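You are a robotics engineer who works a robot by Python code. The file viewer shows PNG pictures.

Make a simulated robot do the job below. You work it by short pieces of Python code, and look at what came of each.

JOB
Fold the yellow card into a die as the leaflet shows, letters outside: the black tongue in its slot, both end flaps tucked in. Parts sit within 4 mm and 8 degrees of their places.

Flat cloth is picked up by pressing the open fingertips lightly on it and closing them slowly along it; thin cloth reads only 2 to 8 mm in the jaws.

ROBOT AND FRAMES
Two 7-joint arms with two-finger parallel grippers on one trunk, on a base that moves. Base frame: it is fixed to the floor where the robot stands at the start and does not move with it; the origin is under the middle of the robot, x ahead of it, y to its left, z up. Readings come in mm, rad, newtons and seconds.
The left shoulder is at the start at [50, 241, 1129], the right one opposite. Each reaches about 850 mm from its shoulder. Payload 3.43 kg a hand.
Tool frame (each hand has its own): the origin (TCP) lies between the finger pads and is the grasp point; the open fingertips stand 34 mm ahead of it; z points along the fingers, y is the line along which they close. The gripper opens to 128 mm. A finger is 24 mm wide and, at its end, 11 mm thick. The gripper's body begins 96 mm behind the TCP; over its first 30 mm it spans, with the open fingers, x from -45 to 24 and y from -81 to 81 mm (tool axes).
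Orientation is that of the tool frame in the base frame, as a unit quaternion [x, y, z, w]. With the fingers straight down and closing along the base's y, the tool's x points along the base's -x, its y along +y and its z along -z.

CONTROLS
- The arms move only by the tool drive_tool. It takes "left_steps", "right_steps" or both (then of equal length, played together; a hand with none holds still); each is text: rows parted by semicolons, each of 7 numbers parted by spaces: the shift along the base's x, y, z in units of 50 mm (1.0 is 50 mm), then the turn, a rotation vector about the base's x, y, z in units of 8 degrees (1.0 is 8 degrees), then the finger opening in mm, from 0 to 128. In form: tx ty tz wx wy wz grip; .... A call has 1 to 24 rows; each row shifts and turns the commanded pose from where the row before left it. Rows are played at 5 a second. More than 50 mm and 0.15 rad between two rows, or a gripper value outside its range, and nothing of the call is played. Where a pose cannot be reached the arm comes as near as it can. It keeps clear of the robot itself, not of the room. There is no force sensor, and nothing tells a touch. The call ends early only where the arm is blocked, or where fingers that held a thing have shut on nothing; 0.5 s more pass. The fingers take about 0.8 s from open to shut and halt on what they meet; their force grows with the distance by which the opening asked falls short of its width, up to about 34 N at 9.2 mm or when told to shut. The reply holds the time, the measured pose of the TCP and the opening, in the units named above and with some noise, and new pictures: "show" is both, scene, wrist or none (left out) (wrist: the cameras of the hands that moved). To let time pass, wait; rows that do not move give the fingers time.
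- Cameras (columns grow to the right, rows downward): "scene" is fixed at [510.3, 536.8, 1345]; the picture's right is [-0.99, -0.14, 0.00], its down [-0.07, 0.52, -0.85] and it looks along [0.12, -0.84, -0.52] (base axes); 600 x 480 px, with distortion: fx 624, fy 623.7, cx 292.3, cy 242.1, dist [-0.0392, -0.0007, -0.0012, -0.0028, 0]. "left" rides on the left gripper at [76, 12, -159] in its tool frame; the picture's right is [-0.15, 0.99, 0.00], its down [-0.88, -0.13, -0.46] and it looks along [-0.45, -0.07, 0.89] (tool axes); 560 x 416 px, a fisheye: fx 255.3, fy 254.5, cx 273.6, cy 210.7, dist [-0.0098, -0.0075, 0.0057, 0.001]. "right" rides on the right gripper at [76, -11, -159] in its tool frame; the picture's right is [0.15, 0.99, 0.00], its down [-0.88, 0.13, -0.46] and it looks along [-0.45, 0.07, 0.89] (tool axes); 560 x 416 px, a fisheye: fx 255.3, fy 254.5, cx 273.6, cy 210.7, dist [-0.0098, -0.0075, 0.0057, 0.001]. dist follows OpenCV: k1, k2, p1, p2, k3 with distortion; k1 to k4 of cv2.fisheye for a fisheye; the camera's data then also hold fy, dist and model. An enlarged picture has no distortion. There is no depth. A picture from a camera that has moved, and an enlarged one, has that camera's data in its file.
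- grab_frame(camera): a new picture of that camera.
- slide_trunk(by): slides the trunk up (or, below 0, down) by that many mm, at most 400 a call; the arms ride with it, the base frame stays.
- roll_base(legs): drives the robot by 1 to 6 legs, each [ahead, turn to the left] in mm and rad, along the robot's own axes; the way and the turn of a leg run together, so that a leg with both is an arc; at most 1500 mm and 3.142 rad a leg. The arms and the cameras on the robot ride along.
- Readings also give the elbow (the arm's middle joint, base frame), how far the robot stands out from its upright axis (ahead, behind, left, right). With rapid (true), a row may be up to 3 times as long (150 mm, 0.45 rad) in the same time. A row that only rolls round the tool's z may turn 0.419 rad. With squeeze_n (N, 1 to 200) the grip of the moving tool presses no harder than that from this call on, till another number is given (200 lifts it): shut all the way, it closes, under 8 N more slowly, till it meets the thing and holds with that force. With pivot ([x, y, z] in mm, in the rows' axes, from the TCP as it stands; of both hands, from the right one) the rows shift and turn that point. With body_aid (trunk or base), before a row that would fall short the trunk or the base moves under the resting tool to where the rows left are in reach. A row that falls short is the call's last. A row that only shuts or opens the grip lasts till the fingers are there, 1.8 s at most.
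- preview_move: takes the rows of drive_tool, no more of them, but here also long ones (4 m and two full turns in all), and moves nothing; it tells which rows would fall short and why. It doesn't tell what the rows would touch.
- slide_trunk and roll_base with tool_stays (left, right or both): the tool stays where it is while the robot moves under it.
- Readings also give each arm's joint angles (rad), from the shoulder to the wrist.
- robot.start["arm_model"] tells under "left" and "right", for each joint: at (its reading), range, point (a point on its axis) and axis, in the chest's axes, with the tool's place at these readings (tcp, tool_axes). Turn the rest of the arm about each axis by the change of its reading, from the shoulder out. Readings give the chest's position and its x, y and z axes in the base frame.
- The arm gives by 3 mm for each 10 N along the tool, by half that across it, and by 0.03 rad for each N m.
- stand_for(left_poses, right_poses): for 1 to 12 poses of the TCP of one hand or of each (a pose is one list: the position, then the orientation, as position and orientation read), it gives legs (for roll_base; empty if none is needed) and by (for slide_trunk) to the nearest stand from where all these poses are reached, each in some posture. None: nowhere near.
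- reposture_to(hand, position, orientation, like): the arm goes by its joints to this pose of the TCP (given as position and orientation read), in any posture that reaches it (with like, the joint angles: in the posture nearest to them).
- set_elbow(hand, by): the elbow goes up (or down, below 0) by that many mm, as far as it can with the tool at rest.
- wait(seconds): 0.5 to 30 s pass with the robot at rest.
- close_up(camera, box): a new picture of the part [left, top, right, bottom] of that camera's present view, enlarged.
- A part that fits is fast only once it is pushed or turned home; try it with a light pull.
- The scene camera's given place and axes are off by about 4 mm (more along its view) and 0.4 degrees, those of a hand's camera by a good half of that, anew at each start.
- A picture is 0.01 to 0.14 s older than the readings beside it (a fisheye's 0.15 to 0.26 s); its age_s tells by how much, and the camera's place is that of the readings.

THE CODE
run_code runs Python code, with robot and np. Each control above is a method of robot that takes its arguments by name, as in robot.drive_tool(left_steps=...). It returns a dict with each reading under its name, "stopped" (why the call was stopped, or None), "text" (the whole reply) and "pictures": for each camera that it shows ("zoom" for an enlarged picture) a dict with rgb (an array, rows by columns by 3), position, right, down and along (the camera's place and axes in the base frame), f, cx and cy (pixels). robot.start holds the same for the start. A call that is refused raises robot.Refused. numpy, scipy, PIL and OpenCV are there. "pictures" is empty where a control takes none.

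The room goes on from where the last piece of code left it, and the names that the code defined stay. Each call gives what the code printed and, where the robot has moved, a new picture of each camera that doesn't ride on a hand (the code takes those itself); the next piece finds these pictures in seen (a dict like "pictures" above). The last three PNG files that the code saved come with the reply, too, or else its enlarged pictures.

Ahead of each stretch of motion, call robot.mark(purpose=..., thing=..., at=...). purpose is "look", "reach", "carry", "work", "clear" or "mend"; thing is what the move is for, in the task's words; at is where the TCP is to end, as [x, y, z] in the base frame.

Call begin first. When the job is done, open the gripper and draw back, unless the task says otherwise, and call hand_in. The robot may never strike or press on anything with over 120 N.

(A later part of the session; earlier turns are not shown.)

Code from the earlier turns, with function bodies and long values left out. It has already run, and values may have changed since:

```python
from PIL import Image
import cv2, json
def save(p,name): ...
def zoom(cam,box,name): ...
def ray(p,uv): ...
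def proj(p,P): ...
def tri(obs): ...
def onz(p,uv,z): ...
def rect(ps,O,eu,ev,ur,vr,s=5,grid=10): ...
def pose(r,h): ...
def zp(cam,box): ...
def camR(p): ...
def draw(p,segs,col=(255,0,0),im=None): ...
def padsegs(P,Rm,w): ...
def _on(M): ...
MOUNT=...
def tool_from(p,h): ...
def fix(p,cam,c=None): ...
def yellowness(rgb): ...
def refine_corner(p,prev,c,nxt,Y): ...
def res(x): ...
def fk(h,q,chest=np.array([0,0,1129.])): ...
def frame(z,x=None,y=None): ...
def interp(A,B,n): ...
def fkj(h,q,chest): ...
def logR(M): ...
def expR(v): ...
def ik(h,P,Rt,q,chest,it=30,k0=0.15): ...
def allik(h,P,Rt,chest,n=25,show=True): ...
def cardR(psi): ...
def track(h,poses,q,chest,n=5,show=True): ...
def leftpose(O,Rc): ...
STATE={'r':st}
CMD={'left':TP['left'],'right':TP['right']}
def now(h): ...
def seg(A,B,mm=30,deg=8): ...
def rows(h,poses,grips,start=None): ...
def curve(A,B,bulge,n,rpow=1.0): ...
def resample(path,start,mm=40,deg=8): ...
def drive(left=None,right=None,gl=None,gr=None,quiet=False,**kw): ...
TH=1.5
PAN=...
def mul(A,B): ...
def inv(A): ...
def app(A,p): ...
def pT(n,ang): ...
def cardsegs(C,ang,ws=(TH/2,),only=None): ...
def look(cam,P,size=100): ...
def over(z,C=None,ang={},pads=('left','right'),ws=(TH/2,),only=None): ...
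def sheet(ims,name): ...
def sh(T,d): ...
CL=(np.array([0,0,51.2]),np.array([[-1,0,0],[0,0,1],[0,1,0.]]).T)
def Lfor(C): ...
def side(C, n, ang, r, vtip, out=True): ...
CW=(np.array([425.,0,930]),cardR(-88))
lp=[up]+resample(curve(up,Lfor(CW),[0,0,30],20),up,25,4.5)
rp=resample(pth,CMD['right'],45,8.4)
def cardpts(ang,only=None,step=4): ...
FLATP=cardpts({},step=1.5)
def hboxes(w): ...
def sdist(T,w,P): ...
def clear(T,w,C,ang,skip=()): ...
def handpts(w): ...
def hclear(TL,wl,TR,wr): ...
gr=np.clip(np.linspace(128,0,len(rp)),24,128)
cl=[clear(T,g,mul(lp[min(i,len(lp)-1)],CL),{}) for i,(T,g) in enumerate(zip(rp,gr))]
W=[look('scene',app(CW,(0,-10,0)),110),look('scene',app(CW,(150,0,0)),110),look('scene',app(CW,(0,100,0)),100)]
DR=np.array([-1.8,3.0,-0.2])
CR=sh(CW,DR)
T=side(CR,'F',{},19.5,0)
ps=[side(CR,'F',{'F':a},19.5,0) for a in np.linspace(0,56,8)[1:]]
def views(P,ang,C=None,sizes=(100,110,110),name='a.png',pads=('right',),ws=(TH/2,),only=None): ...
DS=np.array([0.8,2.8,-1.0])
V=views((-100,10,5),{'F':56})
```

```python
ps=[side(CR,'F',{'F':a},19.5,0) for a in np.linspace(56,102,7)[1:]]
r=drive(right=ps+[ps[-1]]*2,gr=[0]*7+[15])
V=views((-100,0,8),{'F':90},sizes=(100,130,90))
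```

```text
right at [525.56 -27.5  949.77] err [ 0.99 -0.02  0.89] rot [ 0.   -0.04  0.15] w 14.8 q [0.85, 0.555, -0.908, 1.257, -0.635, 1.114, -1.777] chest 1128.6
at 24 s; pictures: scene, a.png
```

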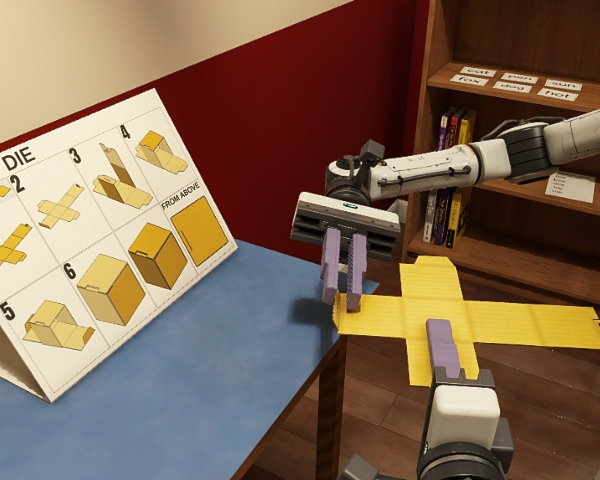

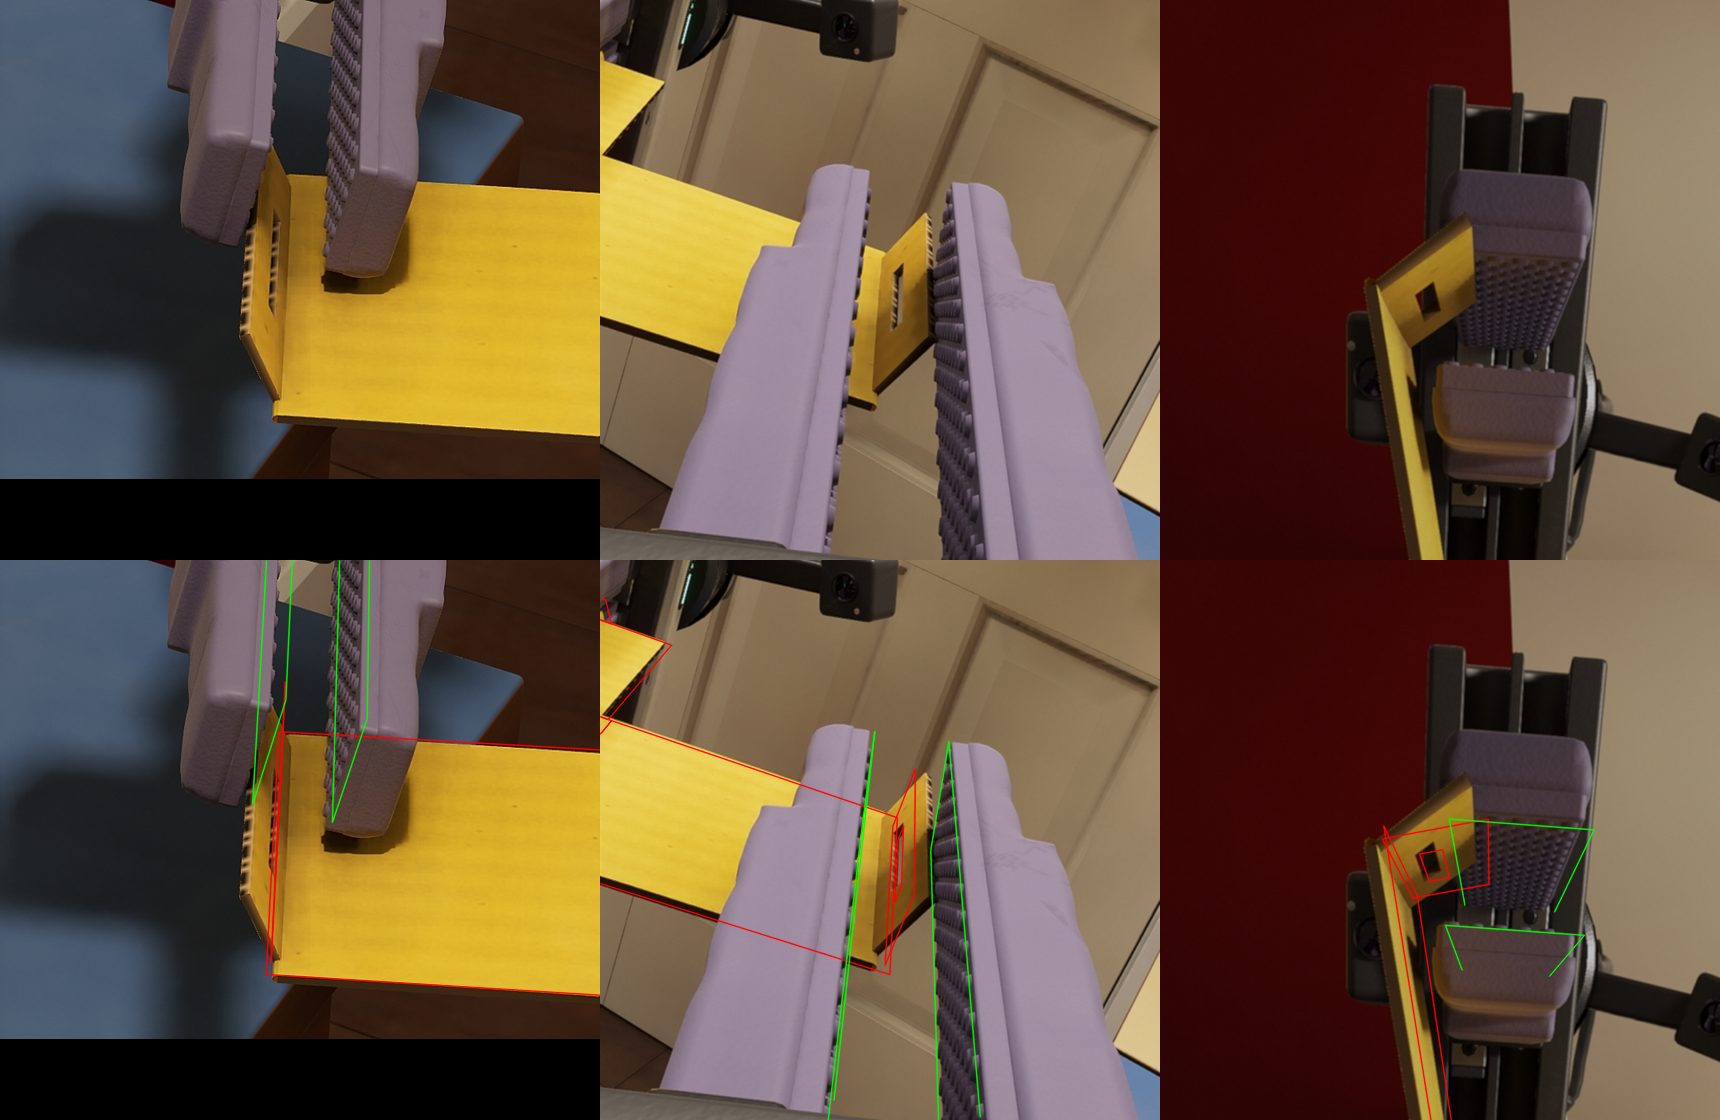

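```python
r=drive(right=[CMD['right']]*2,gr=22)
V=views((-100,0,8),{'F':60},sizes=(100,130,90))
W=[look('scene',app(CW,(0,-10,0)),110),look('scene',app(CW,(150,0,0)),110),look('scene',app(CW,(0,100,0)),100)]
sheet([over(z,sh(CW,DS)) for z in W],'c.png')
```

```text
right at [524.05 -27.18 951.21] err [-0.52  0.31  2.34] rot [ 0.09 -0.04  0.18] w 21.7 q [0.848, 0.557, -0.909, 1.26, -0.635, 1.11, -1.775] chest 1128.6
at 25 s; pictures: scene, a.png, c.png
```

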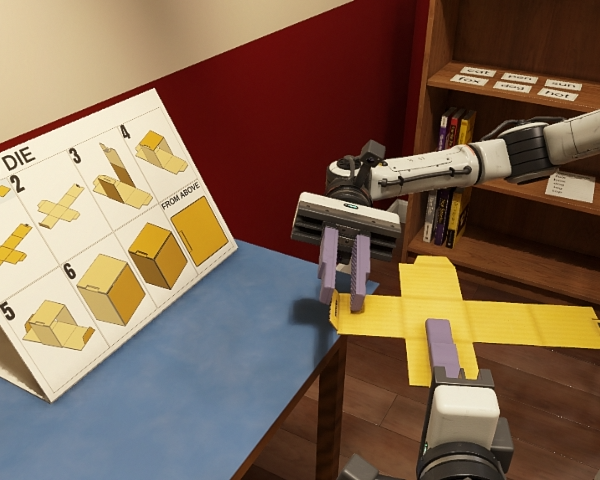

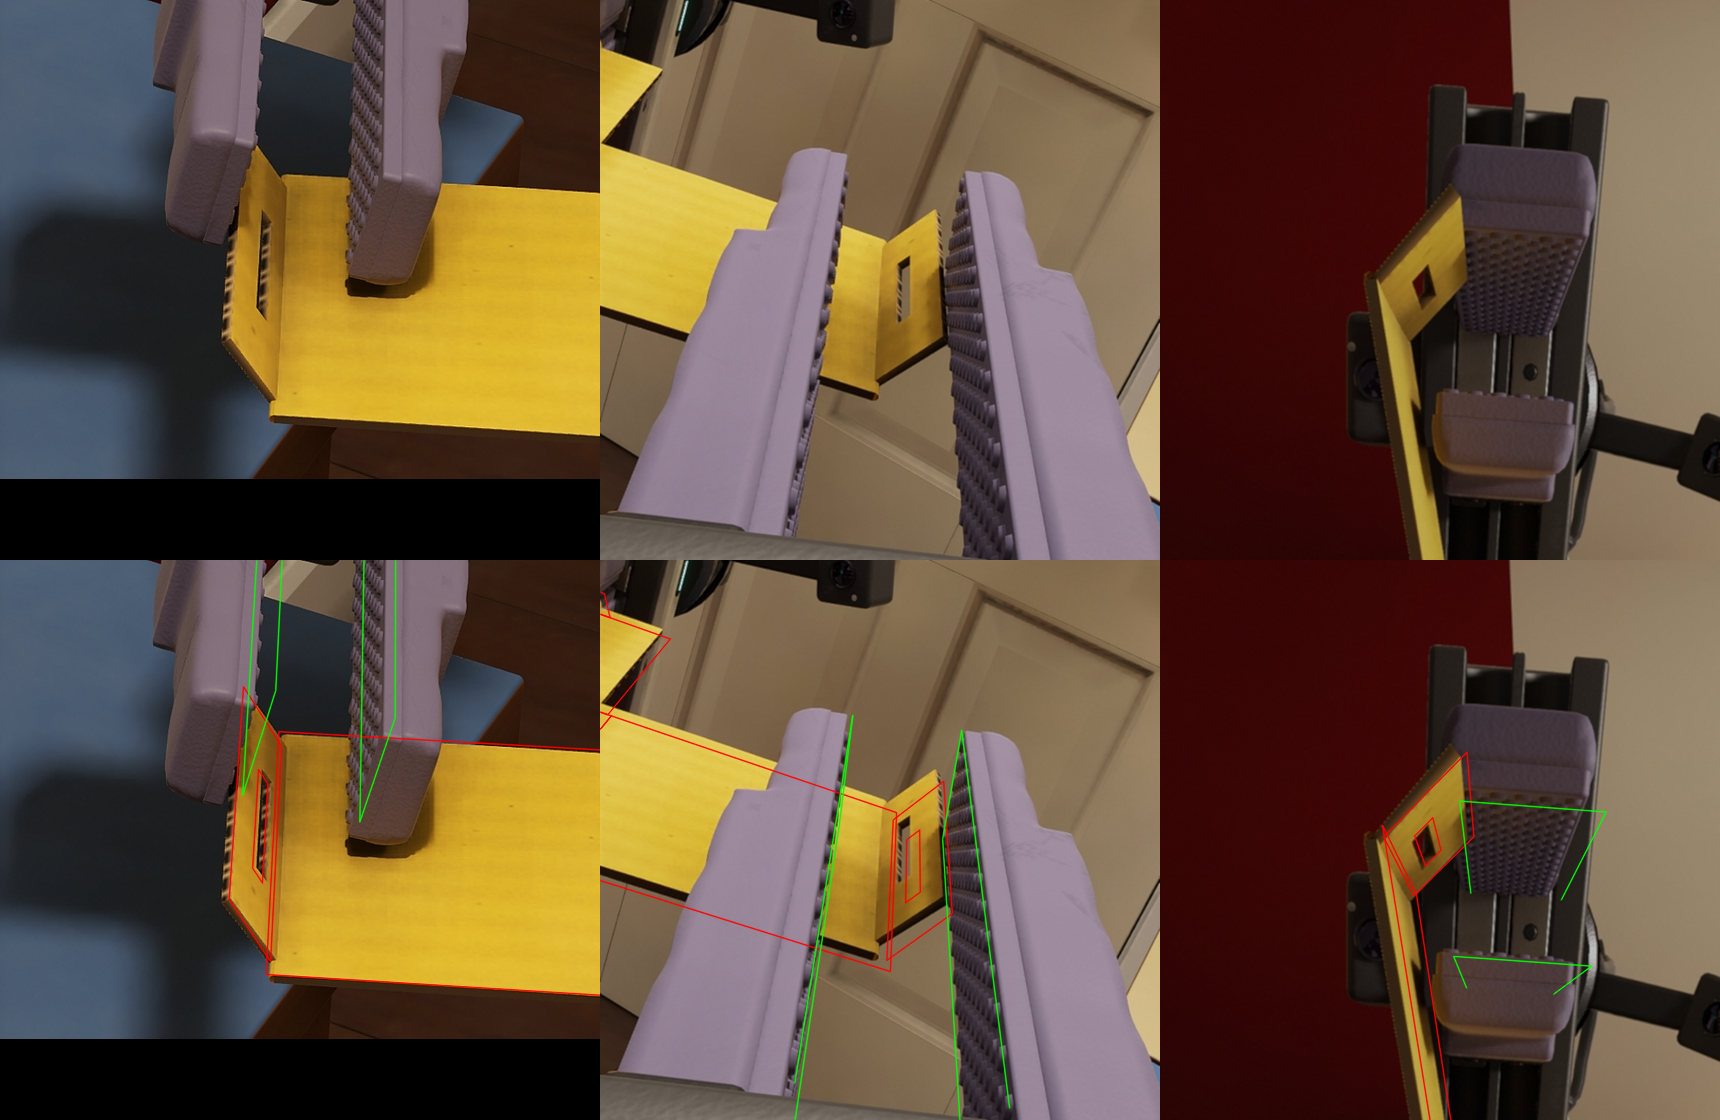

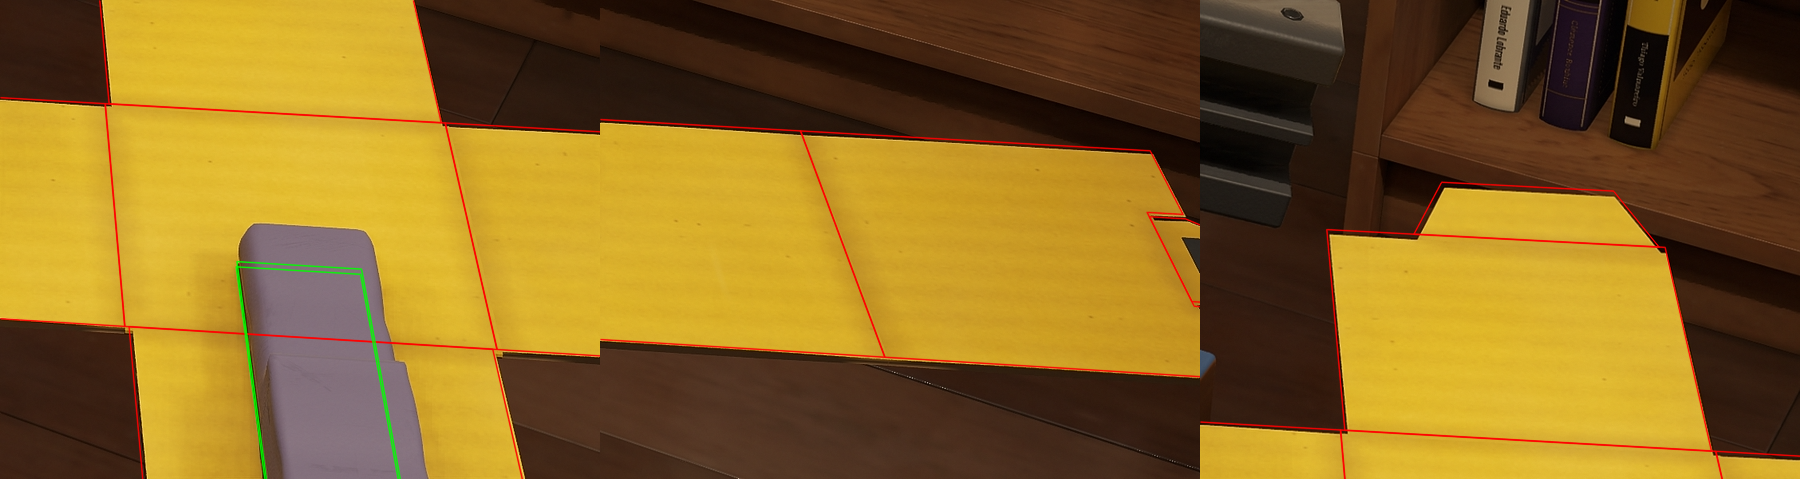

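```python
def cmdcam(z,T=None):
    h=z['cam']
    if h=='scene': return fix(z,h)
    T=z.get('T',CMD[h]) if T is None else T
    t,Rc=MOUNT[h]; q=dict(z); q['position']=T[0]+T[1]@t; M=T[1]@Rc; q['right'],q['down'],q['along']=M[:,0],M[:,1],M[:,2]; return fix(q,h)
def look(cam,P,size=100):
    p=robot.grab_frame(camera=cam)['pictures'][cam]; p['cam']=cam; c=proj(cmdcam(p),P)[0]; H,W=p['rgb'].shape[:2]
    hh=size*(0.4 if cam=='scene' else 0.5); x0=np.clip(c[0]-size/2,0,W-size); y0=np.clip(c[1]-hh,0,H-2*hh)
    z=zp(cam,[x0,y0,x0+size,y0+2*hh]); z['cam']=cam
    if cam!='scene': z['T']=CMD[cam]
    return z
def over(z,C=None,ang={},pads=('left','right'),ws=(TH/2,),only=None,off={}):
    p=cmdcam(z); im=np.ascontiguousarray(z['rgb']).copy()
    ok=lambda S:[(a,b) for a,b in S if min((a-p['position'])@p['along'],(b-p['position'])@p['along'])>20]
    if C is not None: draw(p,ok(cardsegs(C,ang,ws,only)),(255,0,0),im)
    for h in pads: draw(p,ok(padsegs(*sh(CMD[h],off.get(h,[0,0,0])),STATE['r'][h+'_gripper_width'])),(0,255,0),im)
    return im
def Cnow(): return mul(CMD['left'],CL)
def views(P,ang,sizes=(100,110,110),name='a.png',pads=('right',),ws=(TH/2,),only=None):
    C=Cnow(); D={'scene':DS,'right':DR,'left':np.zeros(3)}
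    V=[look(c,app(C,P),s) for c,s in zip(('scene','right','left'),sizes)]
    top=[z['rgb'] for z in V]; bot=[over(z,sh(C,D[z['cam']]),ang,pads=pads,ws=ws,only=only,off={'right':D[z['cam']]-DR,'left':D[z['cam']]}) for z in V]
    f=lambda ims:np.hstack([np.pad(i,((0,560-i.shape[0]),(0,0),(0,0))) for i in ims])
    Image.fromarray(np.vstack([f(top),f(bot)])).save(name); return V
DS=np.array([0.3,3.2,-1.4])
r=drive(right=[side(CR,'F',{'F':a},19.5,0) for a in np.linspace(102,62,6)[1:]],gr=22)
V=views((-100,0,8),{'F':50},sizes=(100,130,90))
```

```text
right at [538.95 -26.32 946.87] err [ 1.18  0.7  -0.14] rot [0.08 0.36 0.06] w 21.7 q [0.946, 0.559, -1.058, 1.178, -0.496, 1.105, -1.155] chest 1128.3
at 27 s; pictures: scene, a.png
```

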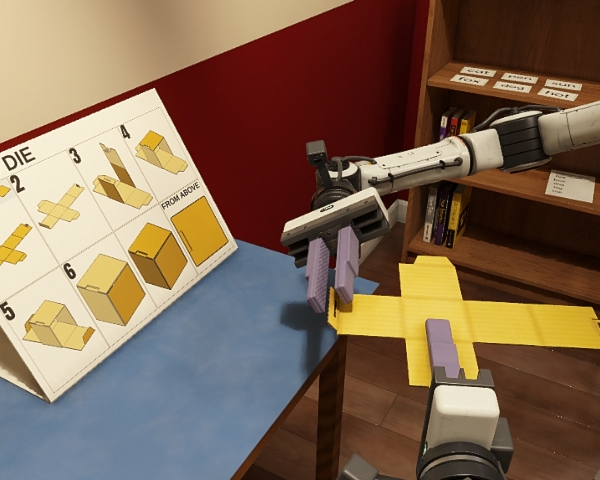

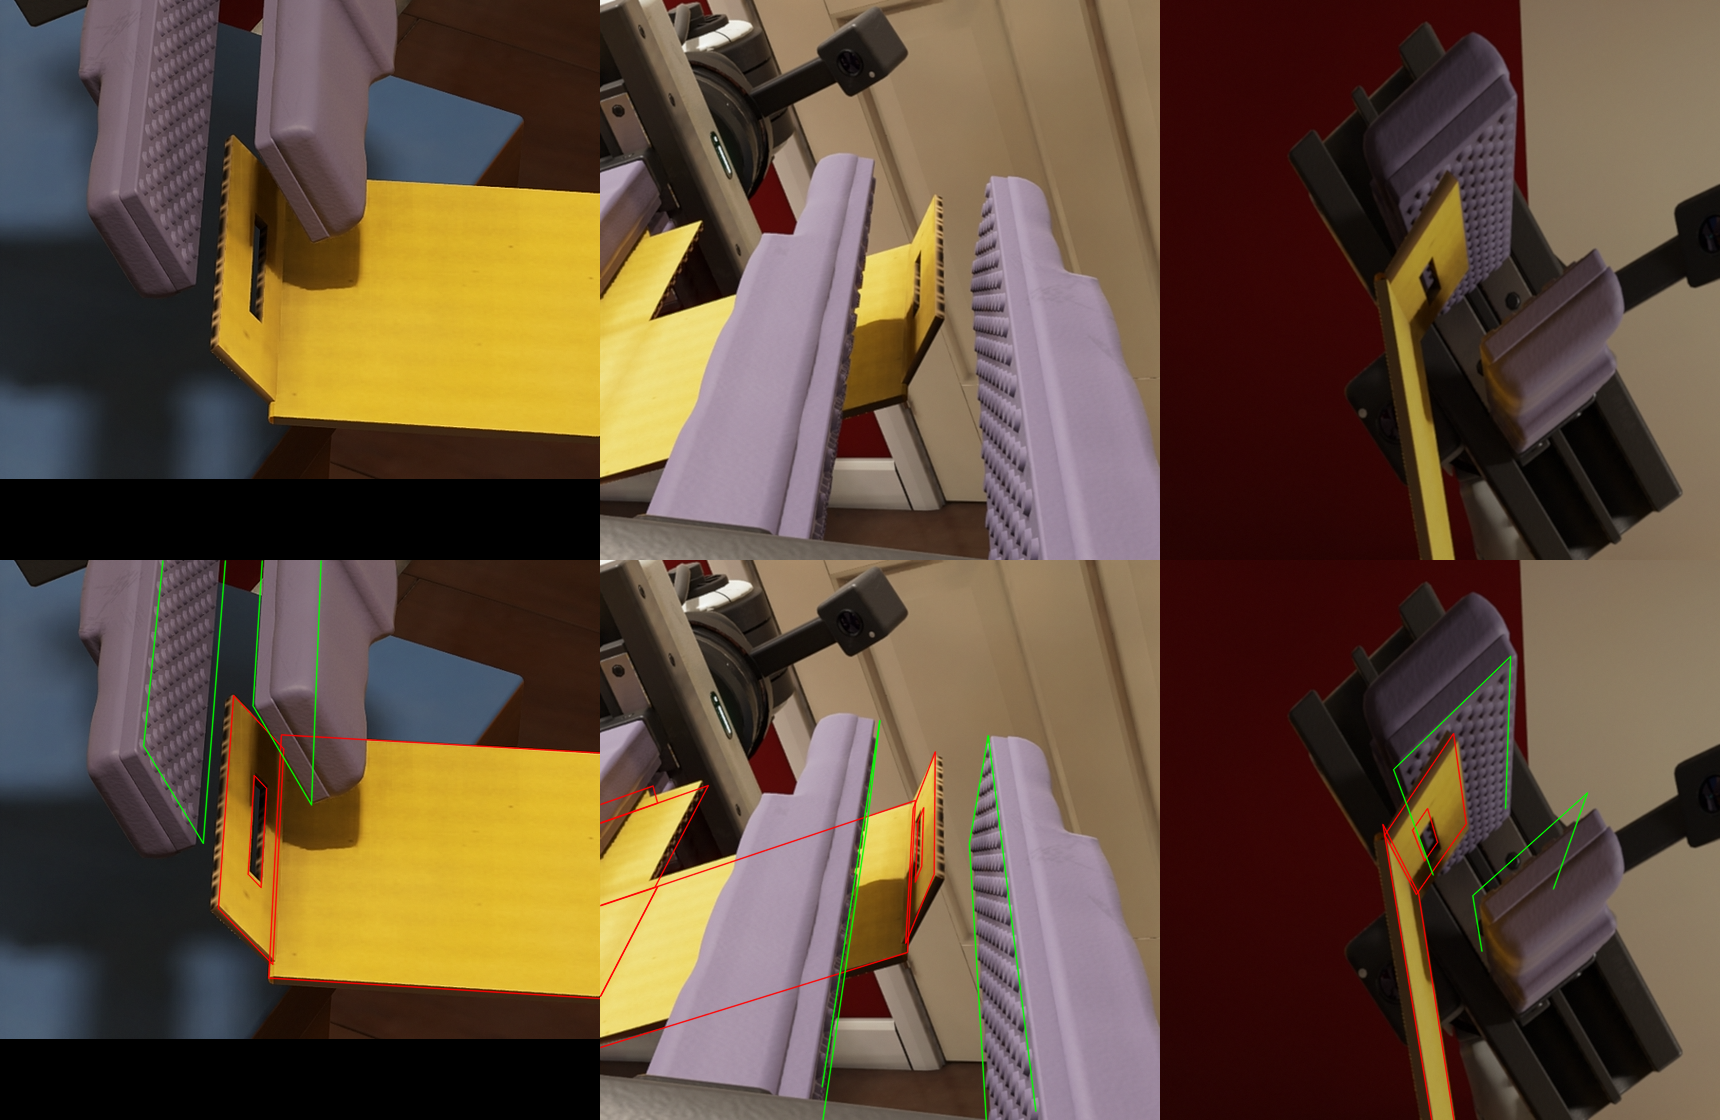

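```python
r=drive(right=[CMD['right']]+[side(CR,'F',{'F':a},19.5,0) for a in np.linspace(62,116,8)[1:]],gr=0,squeeze_n=20)
V=views((-100,0,8),{'F':116},sizes=(100,130,90))
print(r['left_gripper_width'],r['left_position'],r['t'])
```

```text
right at [520.25 -26.23 948.06] err [0.17 1.41 0.73] rot [-0.07 -0.24  0.2 ] w 1.3 q [0.829, 0.562, -0.892, 1.283, -0.651, 1.108, -2.014] chest 1128.2
1.3 [422.7, 49.0, 928.9] 29.8
at 30 s; pictures: scene, a.png
```

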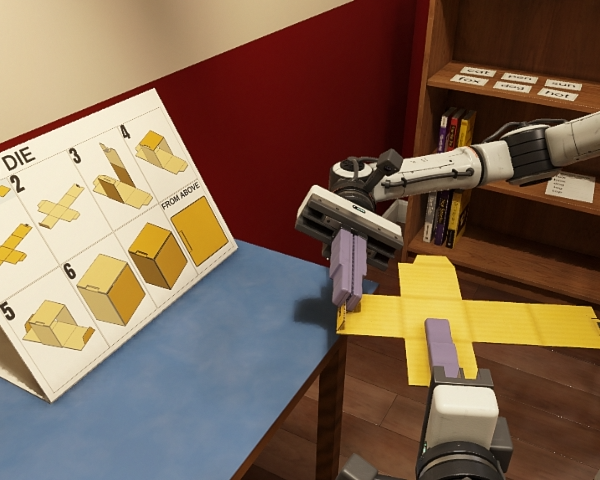

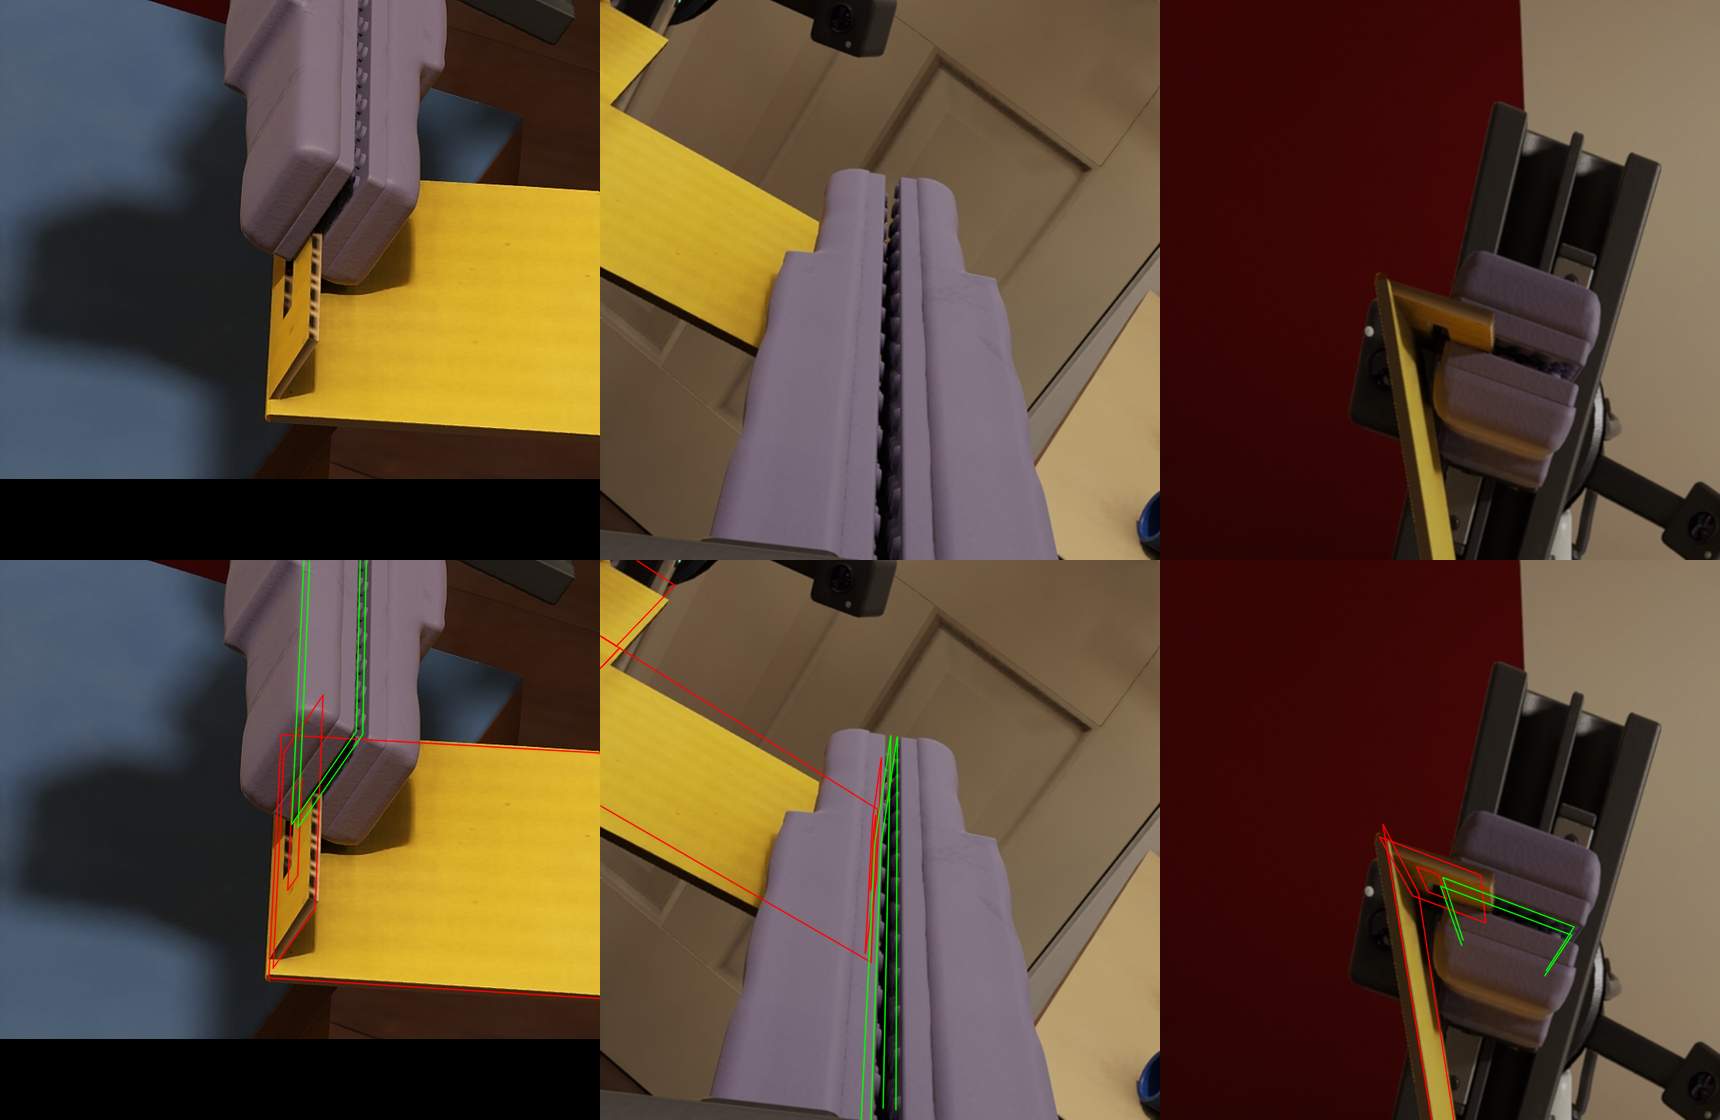

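```python
Zc=[look('left',app(CW,(-102,-31,8)),45),look('scene',app(CW,(-102,-31,4)),40)]
robot.wait(seconds=3)
r=drive(right=[side(CR,'F',{'F':a},19.5,0) for a in np.linspace(116,78,6)[1:]],gr=[0,0,0,10,22])
V=views((-100,0,8),{'F':60},sizes=(100,130,90))
sheet([z['rgb'] for z in Zc]+[look('left',app(CW,(-102,-31,8)),45)['rgb']],'b.png')
```

```text
right at [533.6  -26.57 950.02] err [0.93 0.63 1.15] rot [0.   0.29 0.1 ] w 22.6 q [0.916, 0.562, -1.009, 1.211, -0.543, 1.105, -1.405] chest 1128.1
at 34 s; pictures: scene, a.png, b.png
```

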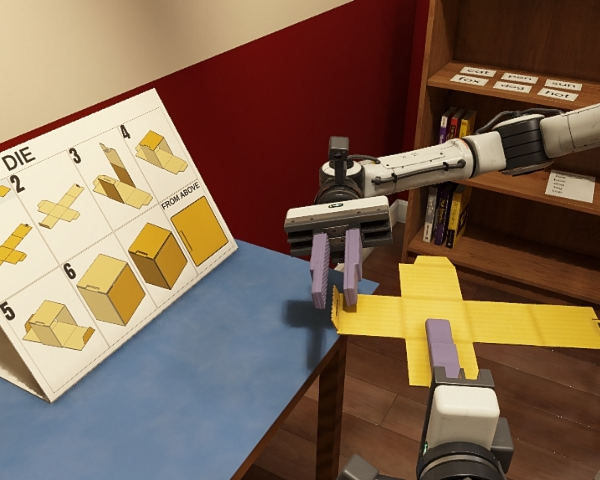

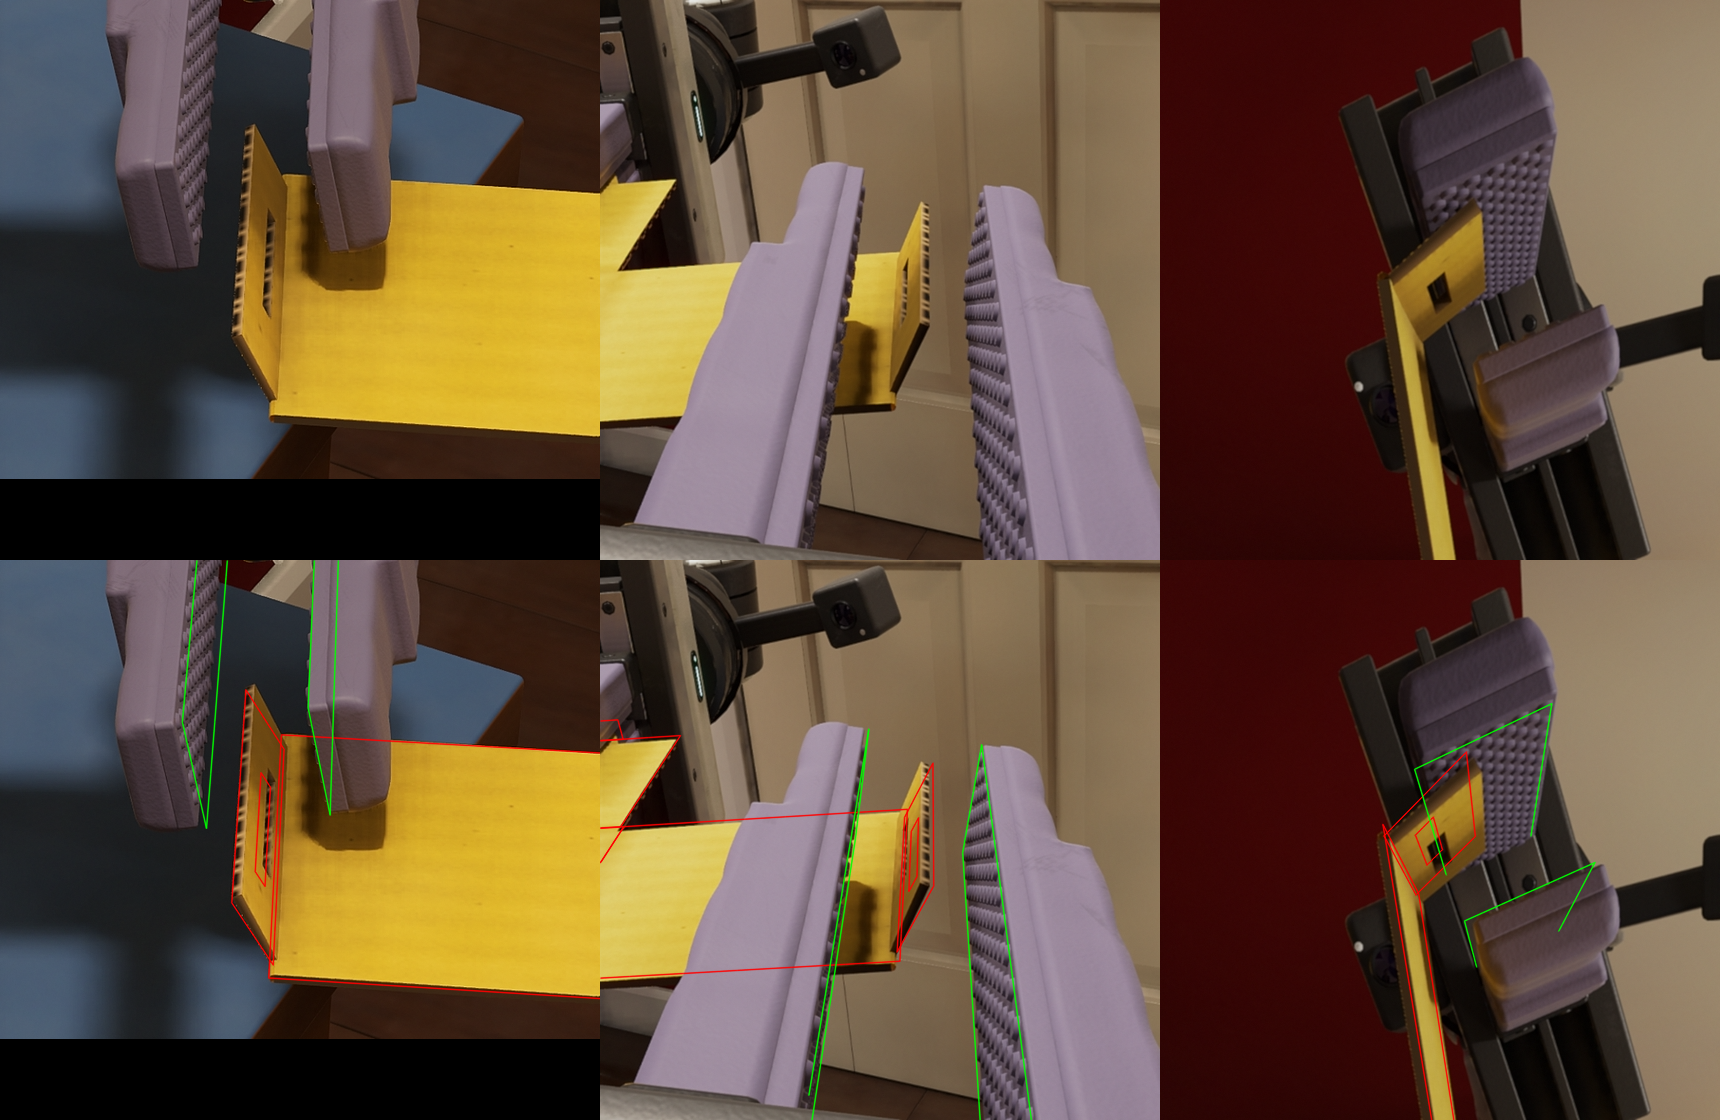

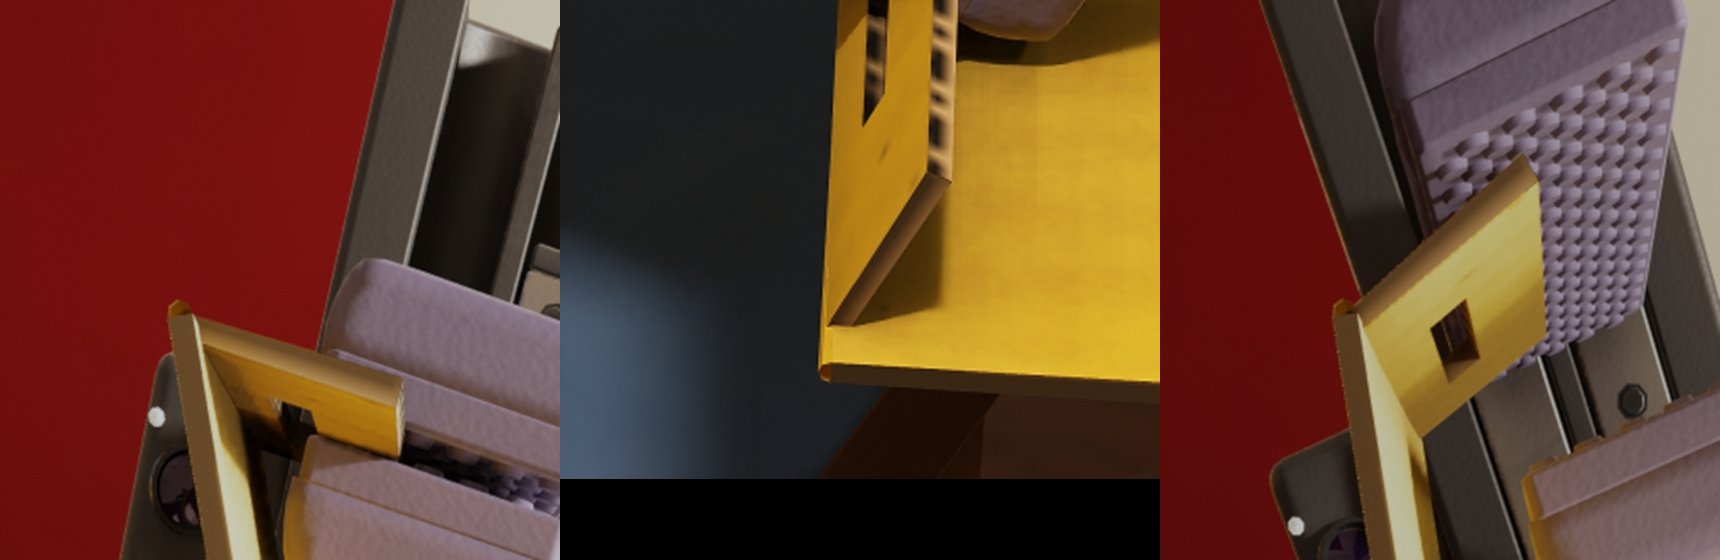

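```python
def Cfor(cam): return sh(Cnow(),{'scene':DS,'right':DR,'left':np.zeros(3)}[cam])
def prof(z,v,ur,wr,s=12,grid=5):
    C=Cfor(z['cam']); return rect([cmdcam(z)],app(C,(0,v,0)),C[1][:,0],C[1][:,2],ur,wr,s=s,grid=grid)
zl=look('left',app(CW,(-102,-31,8)),50); zs_=look('scene',app(CW,(-102,-31,4)),50); zr=look('right',app(CW,(-102,31,4)),60)
a1=[prof(z,-31.4,(-118,-85),(-6,22),s=16) for z in (Zc[0],Zc[1])]+[np.zeros((448,528,3),np.uint8)]
a2=[prof(z,v,(-118,-85),(-6,22),s=16) for z,v in ((zl,-31.4),(zs_,-31.4),(zr,31.4))]
Image.fromarray(np.vstack([np.hstack(a1),np.hstack(a2)])).save('a.png')
```

```text
at 34 s; pictures: a.png
```

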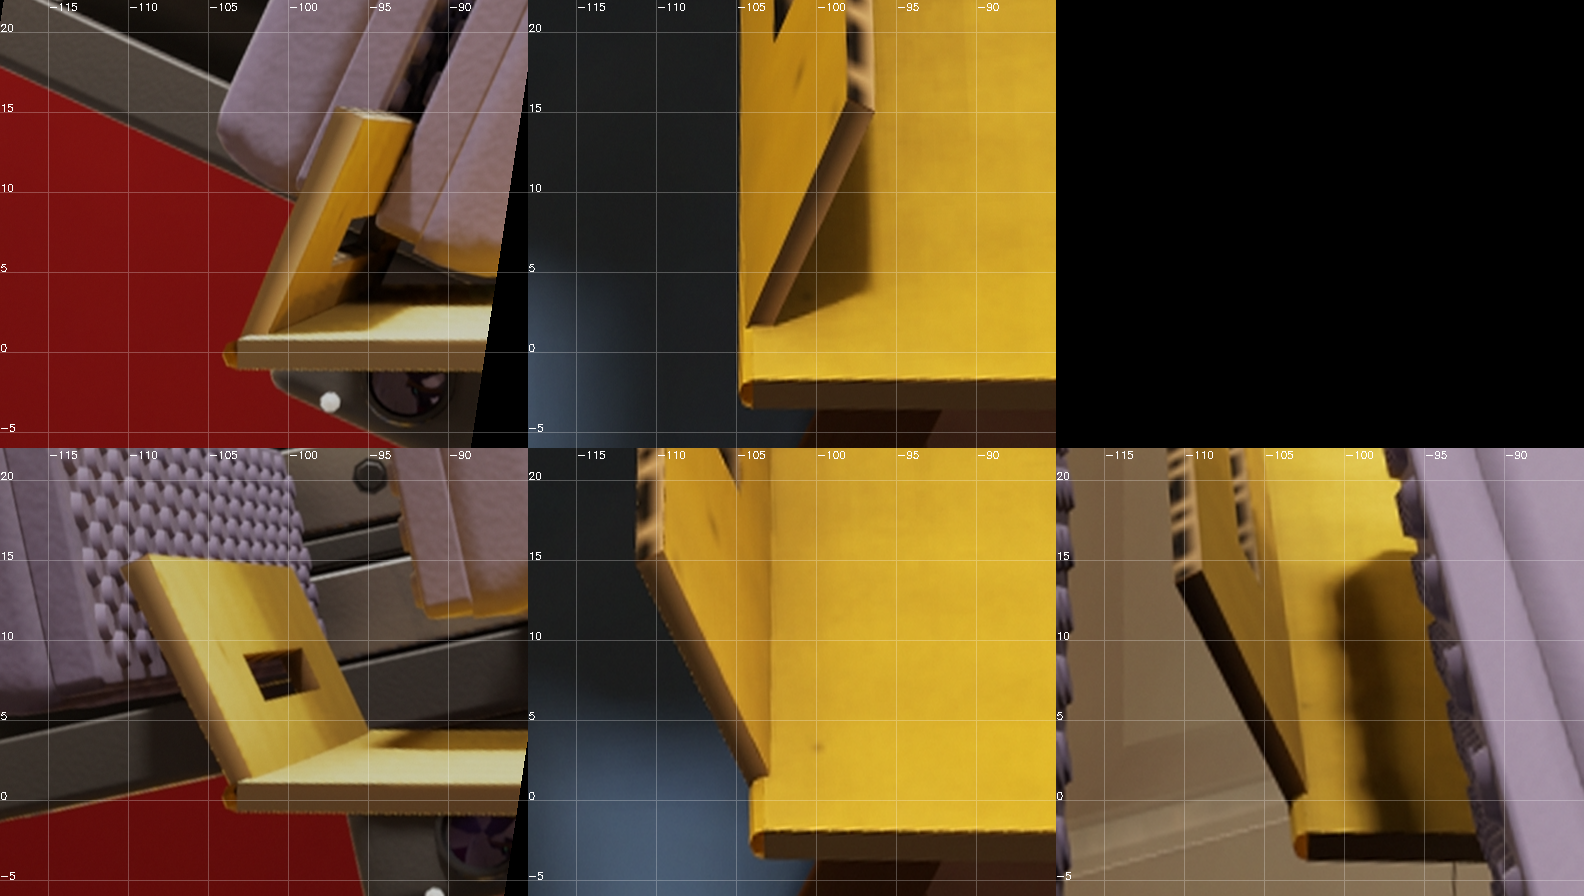

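```python
TH=1.7
def build(uT=168.4,uC=105.0,vE=35.0,vG=103.0):
    global FLATP
    PAN.update({'base':([(-35,-35.4),(35,-35.4),(35,35.4),(-35,35.4)],None,None,None),
'A':([(-103.3,-35.4),(-35,-35.4),(-35,35.4),(-103.3,35.4)],'base',(-35,0),(0,1,0)),
'F':([(-119.7,-31.4),(-103.3,-31.4),(-103.3,31.4),(-119.7,31.4)],'A',(-103.3,0),(0,1,0)),
'B':([(35,-35.4),(uC,-35.4),(uC,35.4),(35,35.4)],'base',(35,0),(0,-1,0)),
'C':([(uC,-35.4),(176.1,-35.4),(176.1,-14.5),(uT,-14.5),(uT,14.5),(176.1,14.5),(176.1,35.4),(uC,35.4)],'B',(uC,0),(0,-1,0)),
'T':([(uT,-13.1),(176.1,-13.1),(183.4,-7.7),(183.4,7.7),(176.1,13.1),(uT,13.1)],'C',(uT,0),(0,-1,0))})
    for n,s in (('1',-1),('2',1)):
        PAN['E'+n]=([(-34,s*vE),(34,s*vE),(34,s*vG),(-34,s*vG)],'base',(0,s*vE),(s,0,0))
        PAN['G'+n]=([(-16.6,s*vG),(33,s*vG),(26,s*124),(-9.3,s*124)],'E'+n,(0,s*vG),(s,0,0))
    FLATP=cardpts({},step=1.0)
build()
CL=(np.array([-0.4,0,51.2]),CL[1])
def nut(C,n,ang,Lf,th,phi,s,vtip,back=0,under=0,g=None):
    # pad 1 at the flap's tip (fold th), pad angle phi, finger 2's edge under the parent
    t,f=np.radians([th,phi]); tip=Lf*np.array([-np.cos(t),np.sin(t)])+0.85*np.array([-np.sin(t),-np.cos(t)])
    d=np.array([-np.cos(f),np.sin(f)]); nn=np.array([np.sin(f),np.cos(f)]); tip=tip-back*nn
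    if g is None: g=(tip[1]+s*d[1]+0.85+under)/-nn[1]
    c=tip+(s-12)*d+g/2*nn; hp=PAN[n][2]; sg=-np.sign(hp[0]); xs=1 if n=='F' else -1
    return mul(mul(C,pT(PAN[n][1],ang)),(np.array([hp[0]+sg*c[0],vtip+34,c[1]]),frame([0,-1,0],x=[xs*sg*d[0],0,xs*d[1]]))),g
CR=Cfor('right')
Ta,ga=nut(CR,'F',{},16.4,65,150,7,42,back=3,under=3); Tb,_=nut(CR,'F',{},16.4,65,150,7,0,back=3,under=3)
out=sh(CMD['right'],42*CR[1][:,1])
ps=seg(CMD['right'],out,22)+seg(out,Ta,30,18)+seg(Ta,Tb,22); gs=[22,22]+[ga]*(len(ps)-2)
print(ga,[clear(T,g,CR,{'F':65}) for T,g in zip(ps,gs)])
t=robot.preview_move(right_steps=rows('right',ps,gs))['text']; print(t)
for th in (65,90,115,140): 
    T,g=nut(CR,'F',{},16.4,th,150,7,0); print(th,g,clear(T,g,CR,{'F':th}))
```

```text
28.235082122788597 [('F', 7.8), ('A', 10.8), ('A', 5.8), ('A', 5.8), ('A', 5.8), ('A', 6.8), ('F', 2.2), ('F', 2.2)]
every row is in reach
65 21.77098050765084 ('F', -0.8)
90 23.960036171369467 ('F', -0.4)
115 22.600576316064352 ('F', -0.2)
140 17.947342546292244 ('F', -0.0)
at 34 s; pictures: scene
```

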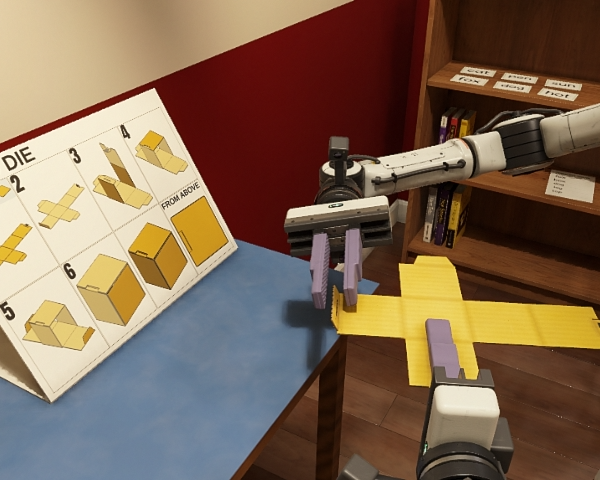

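```python
Ta,ga=nut(CR,'F',{},16.4,65,120,7,42,back=3,under=3); Tb,_=nut(CR,'F',{},16.4,65,120,7,0,back=3,under=3)
ps=seg(CMD['right'],out,22)+interp(out,Ta,3)+seg(Ta,Tb,22); gs=[22,30]+[ga]*(len(ps)-2)
cl=[clear(T,g,CR,{'F':65}) for T,g in zip(ps,gs)]; print(ga,cl)
robot.mark(purpose='reach',thing='slot flap',at=list(map(float,Tb[0])))
if min(c[1] for c in cl)>1.5:
    r=drive(right=ps,gr=gs,squeeze_n=12)
    V=views((-95,0,3),{'F':65},sizes=(100,150,110))
```

```text
51.83280002282509 [('F', 7.8), ('A', 11.5), ('A', 5.7), ('A', 5.8), ('A', 6.8), ('F', 2.6), ('F', 2.6)]
Traceback (most recent call last):
  File "code40", line 7, in <module>
    r=drive(right=ps,gr=gs,squeeze_n=12)
  File "code21", line 20, in drive
    r=robot.drive_tool(**args,**kw); STATE['r']=r
Refused: row 3 steps farther than a row can; nothing moved
at 34 s; pictures: scene
```

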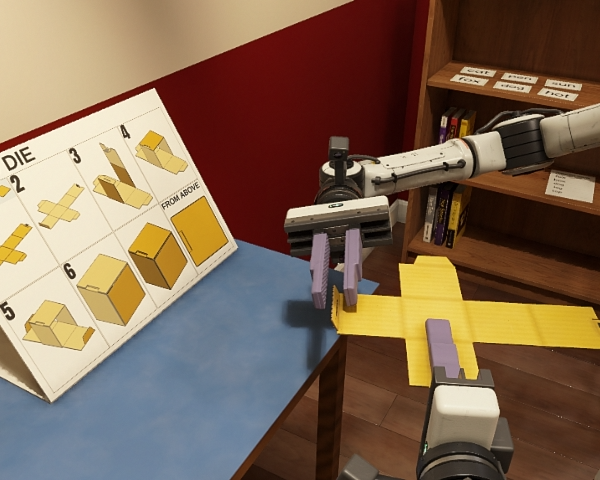

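```python
Ta,ga=nut(CR,'F',{},16.4,65,120,7,46,back=3,under=3); out=sh(CMD['right'],46*CR[1][:,1])
ps=seg(CMD['right'],out,24)+seg(out,Ta,30,8.4)+seg(Ta,Tb,16); gs=[22,22]+[ga]*(len(ps)-2)
r=drive(right=ps,gr=gs,squeeze_n=12)
V=views((-95,0,3),{'F':65},sizes=(100,150,110))
```

```text
right at [517.24 -26.6  928.09] err [-0.35  1.12 -0.42] rot [0.04 0.15 0.12] w 51.7 q [0.792, 0.539, -0.876, 1.253, -0.668, 1.122, -2.114] chest 1128.5
at 37 s; pictures: scene, a.png
```

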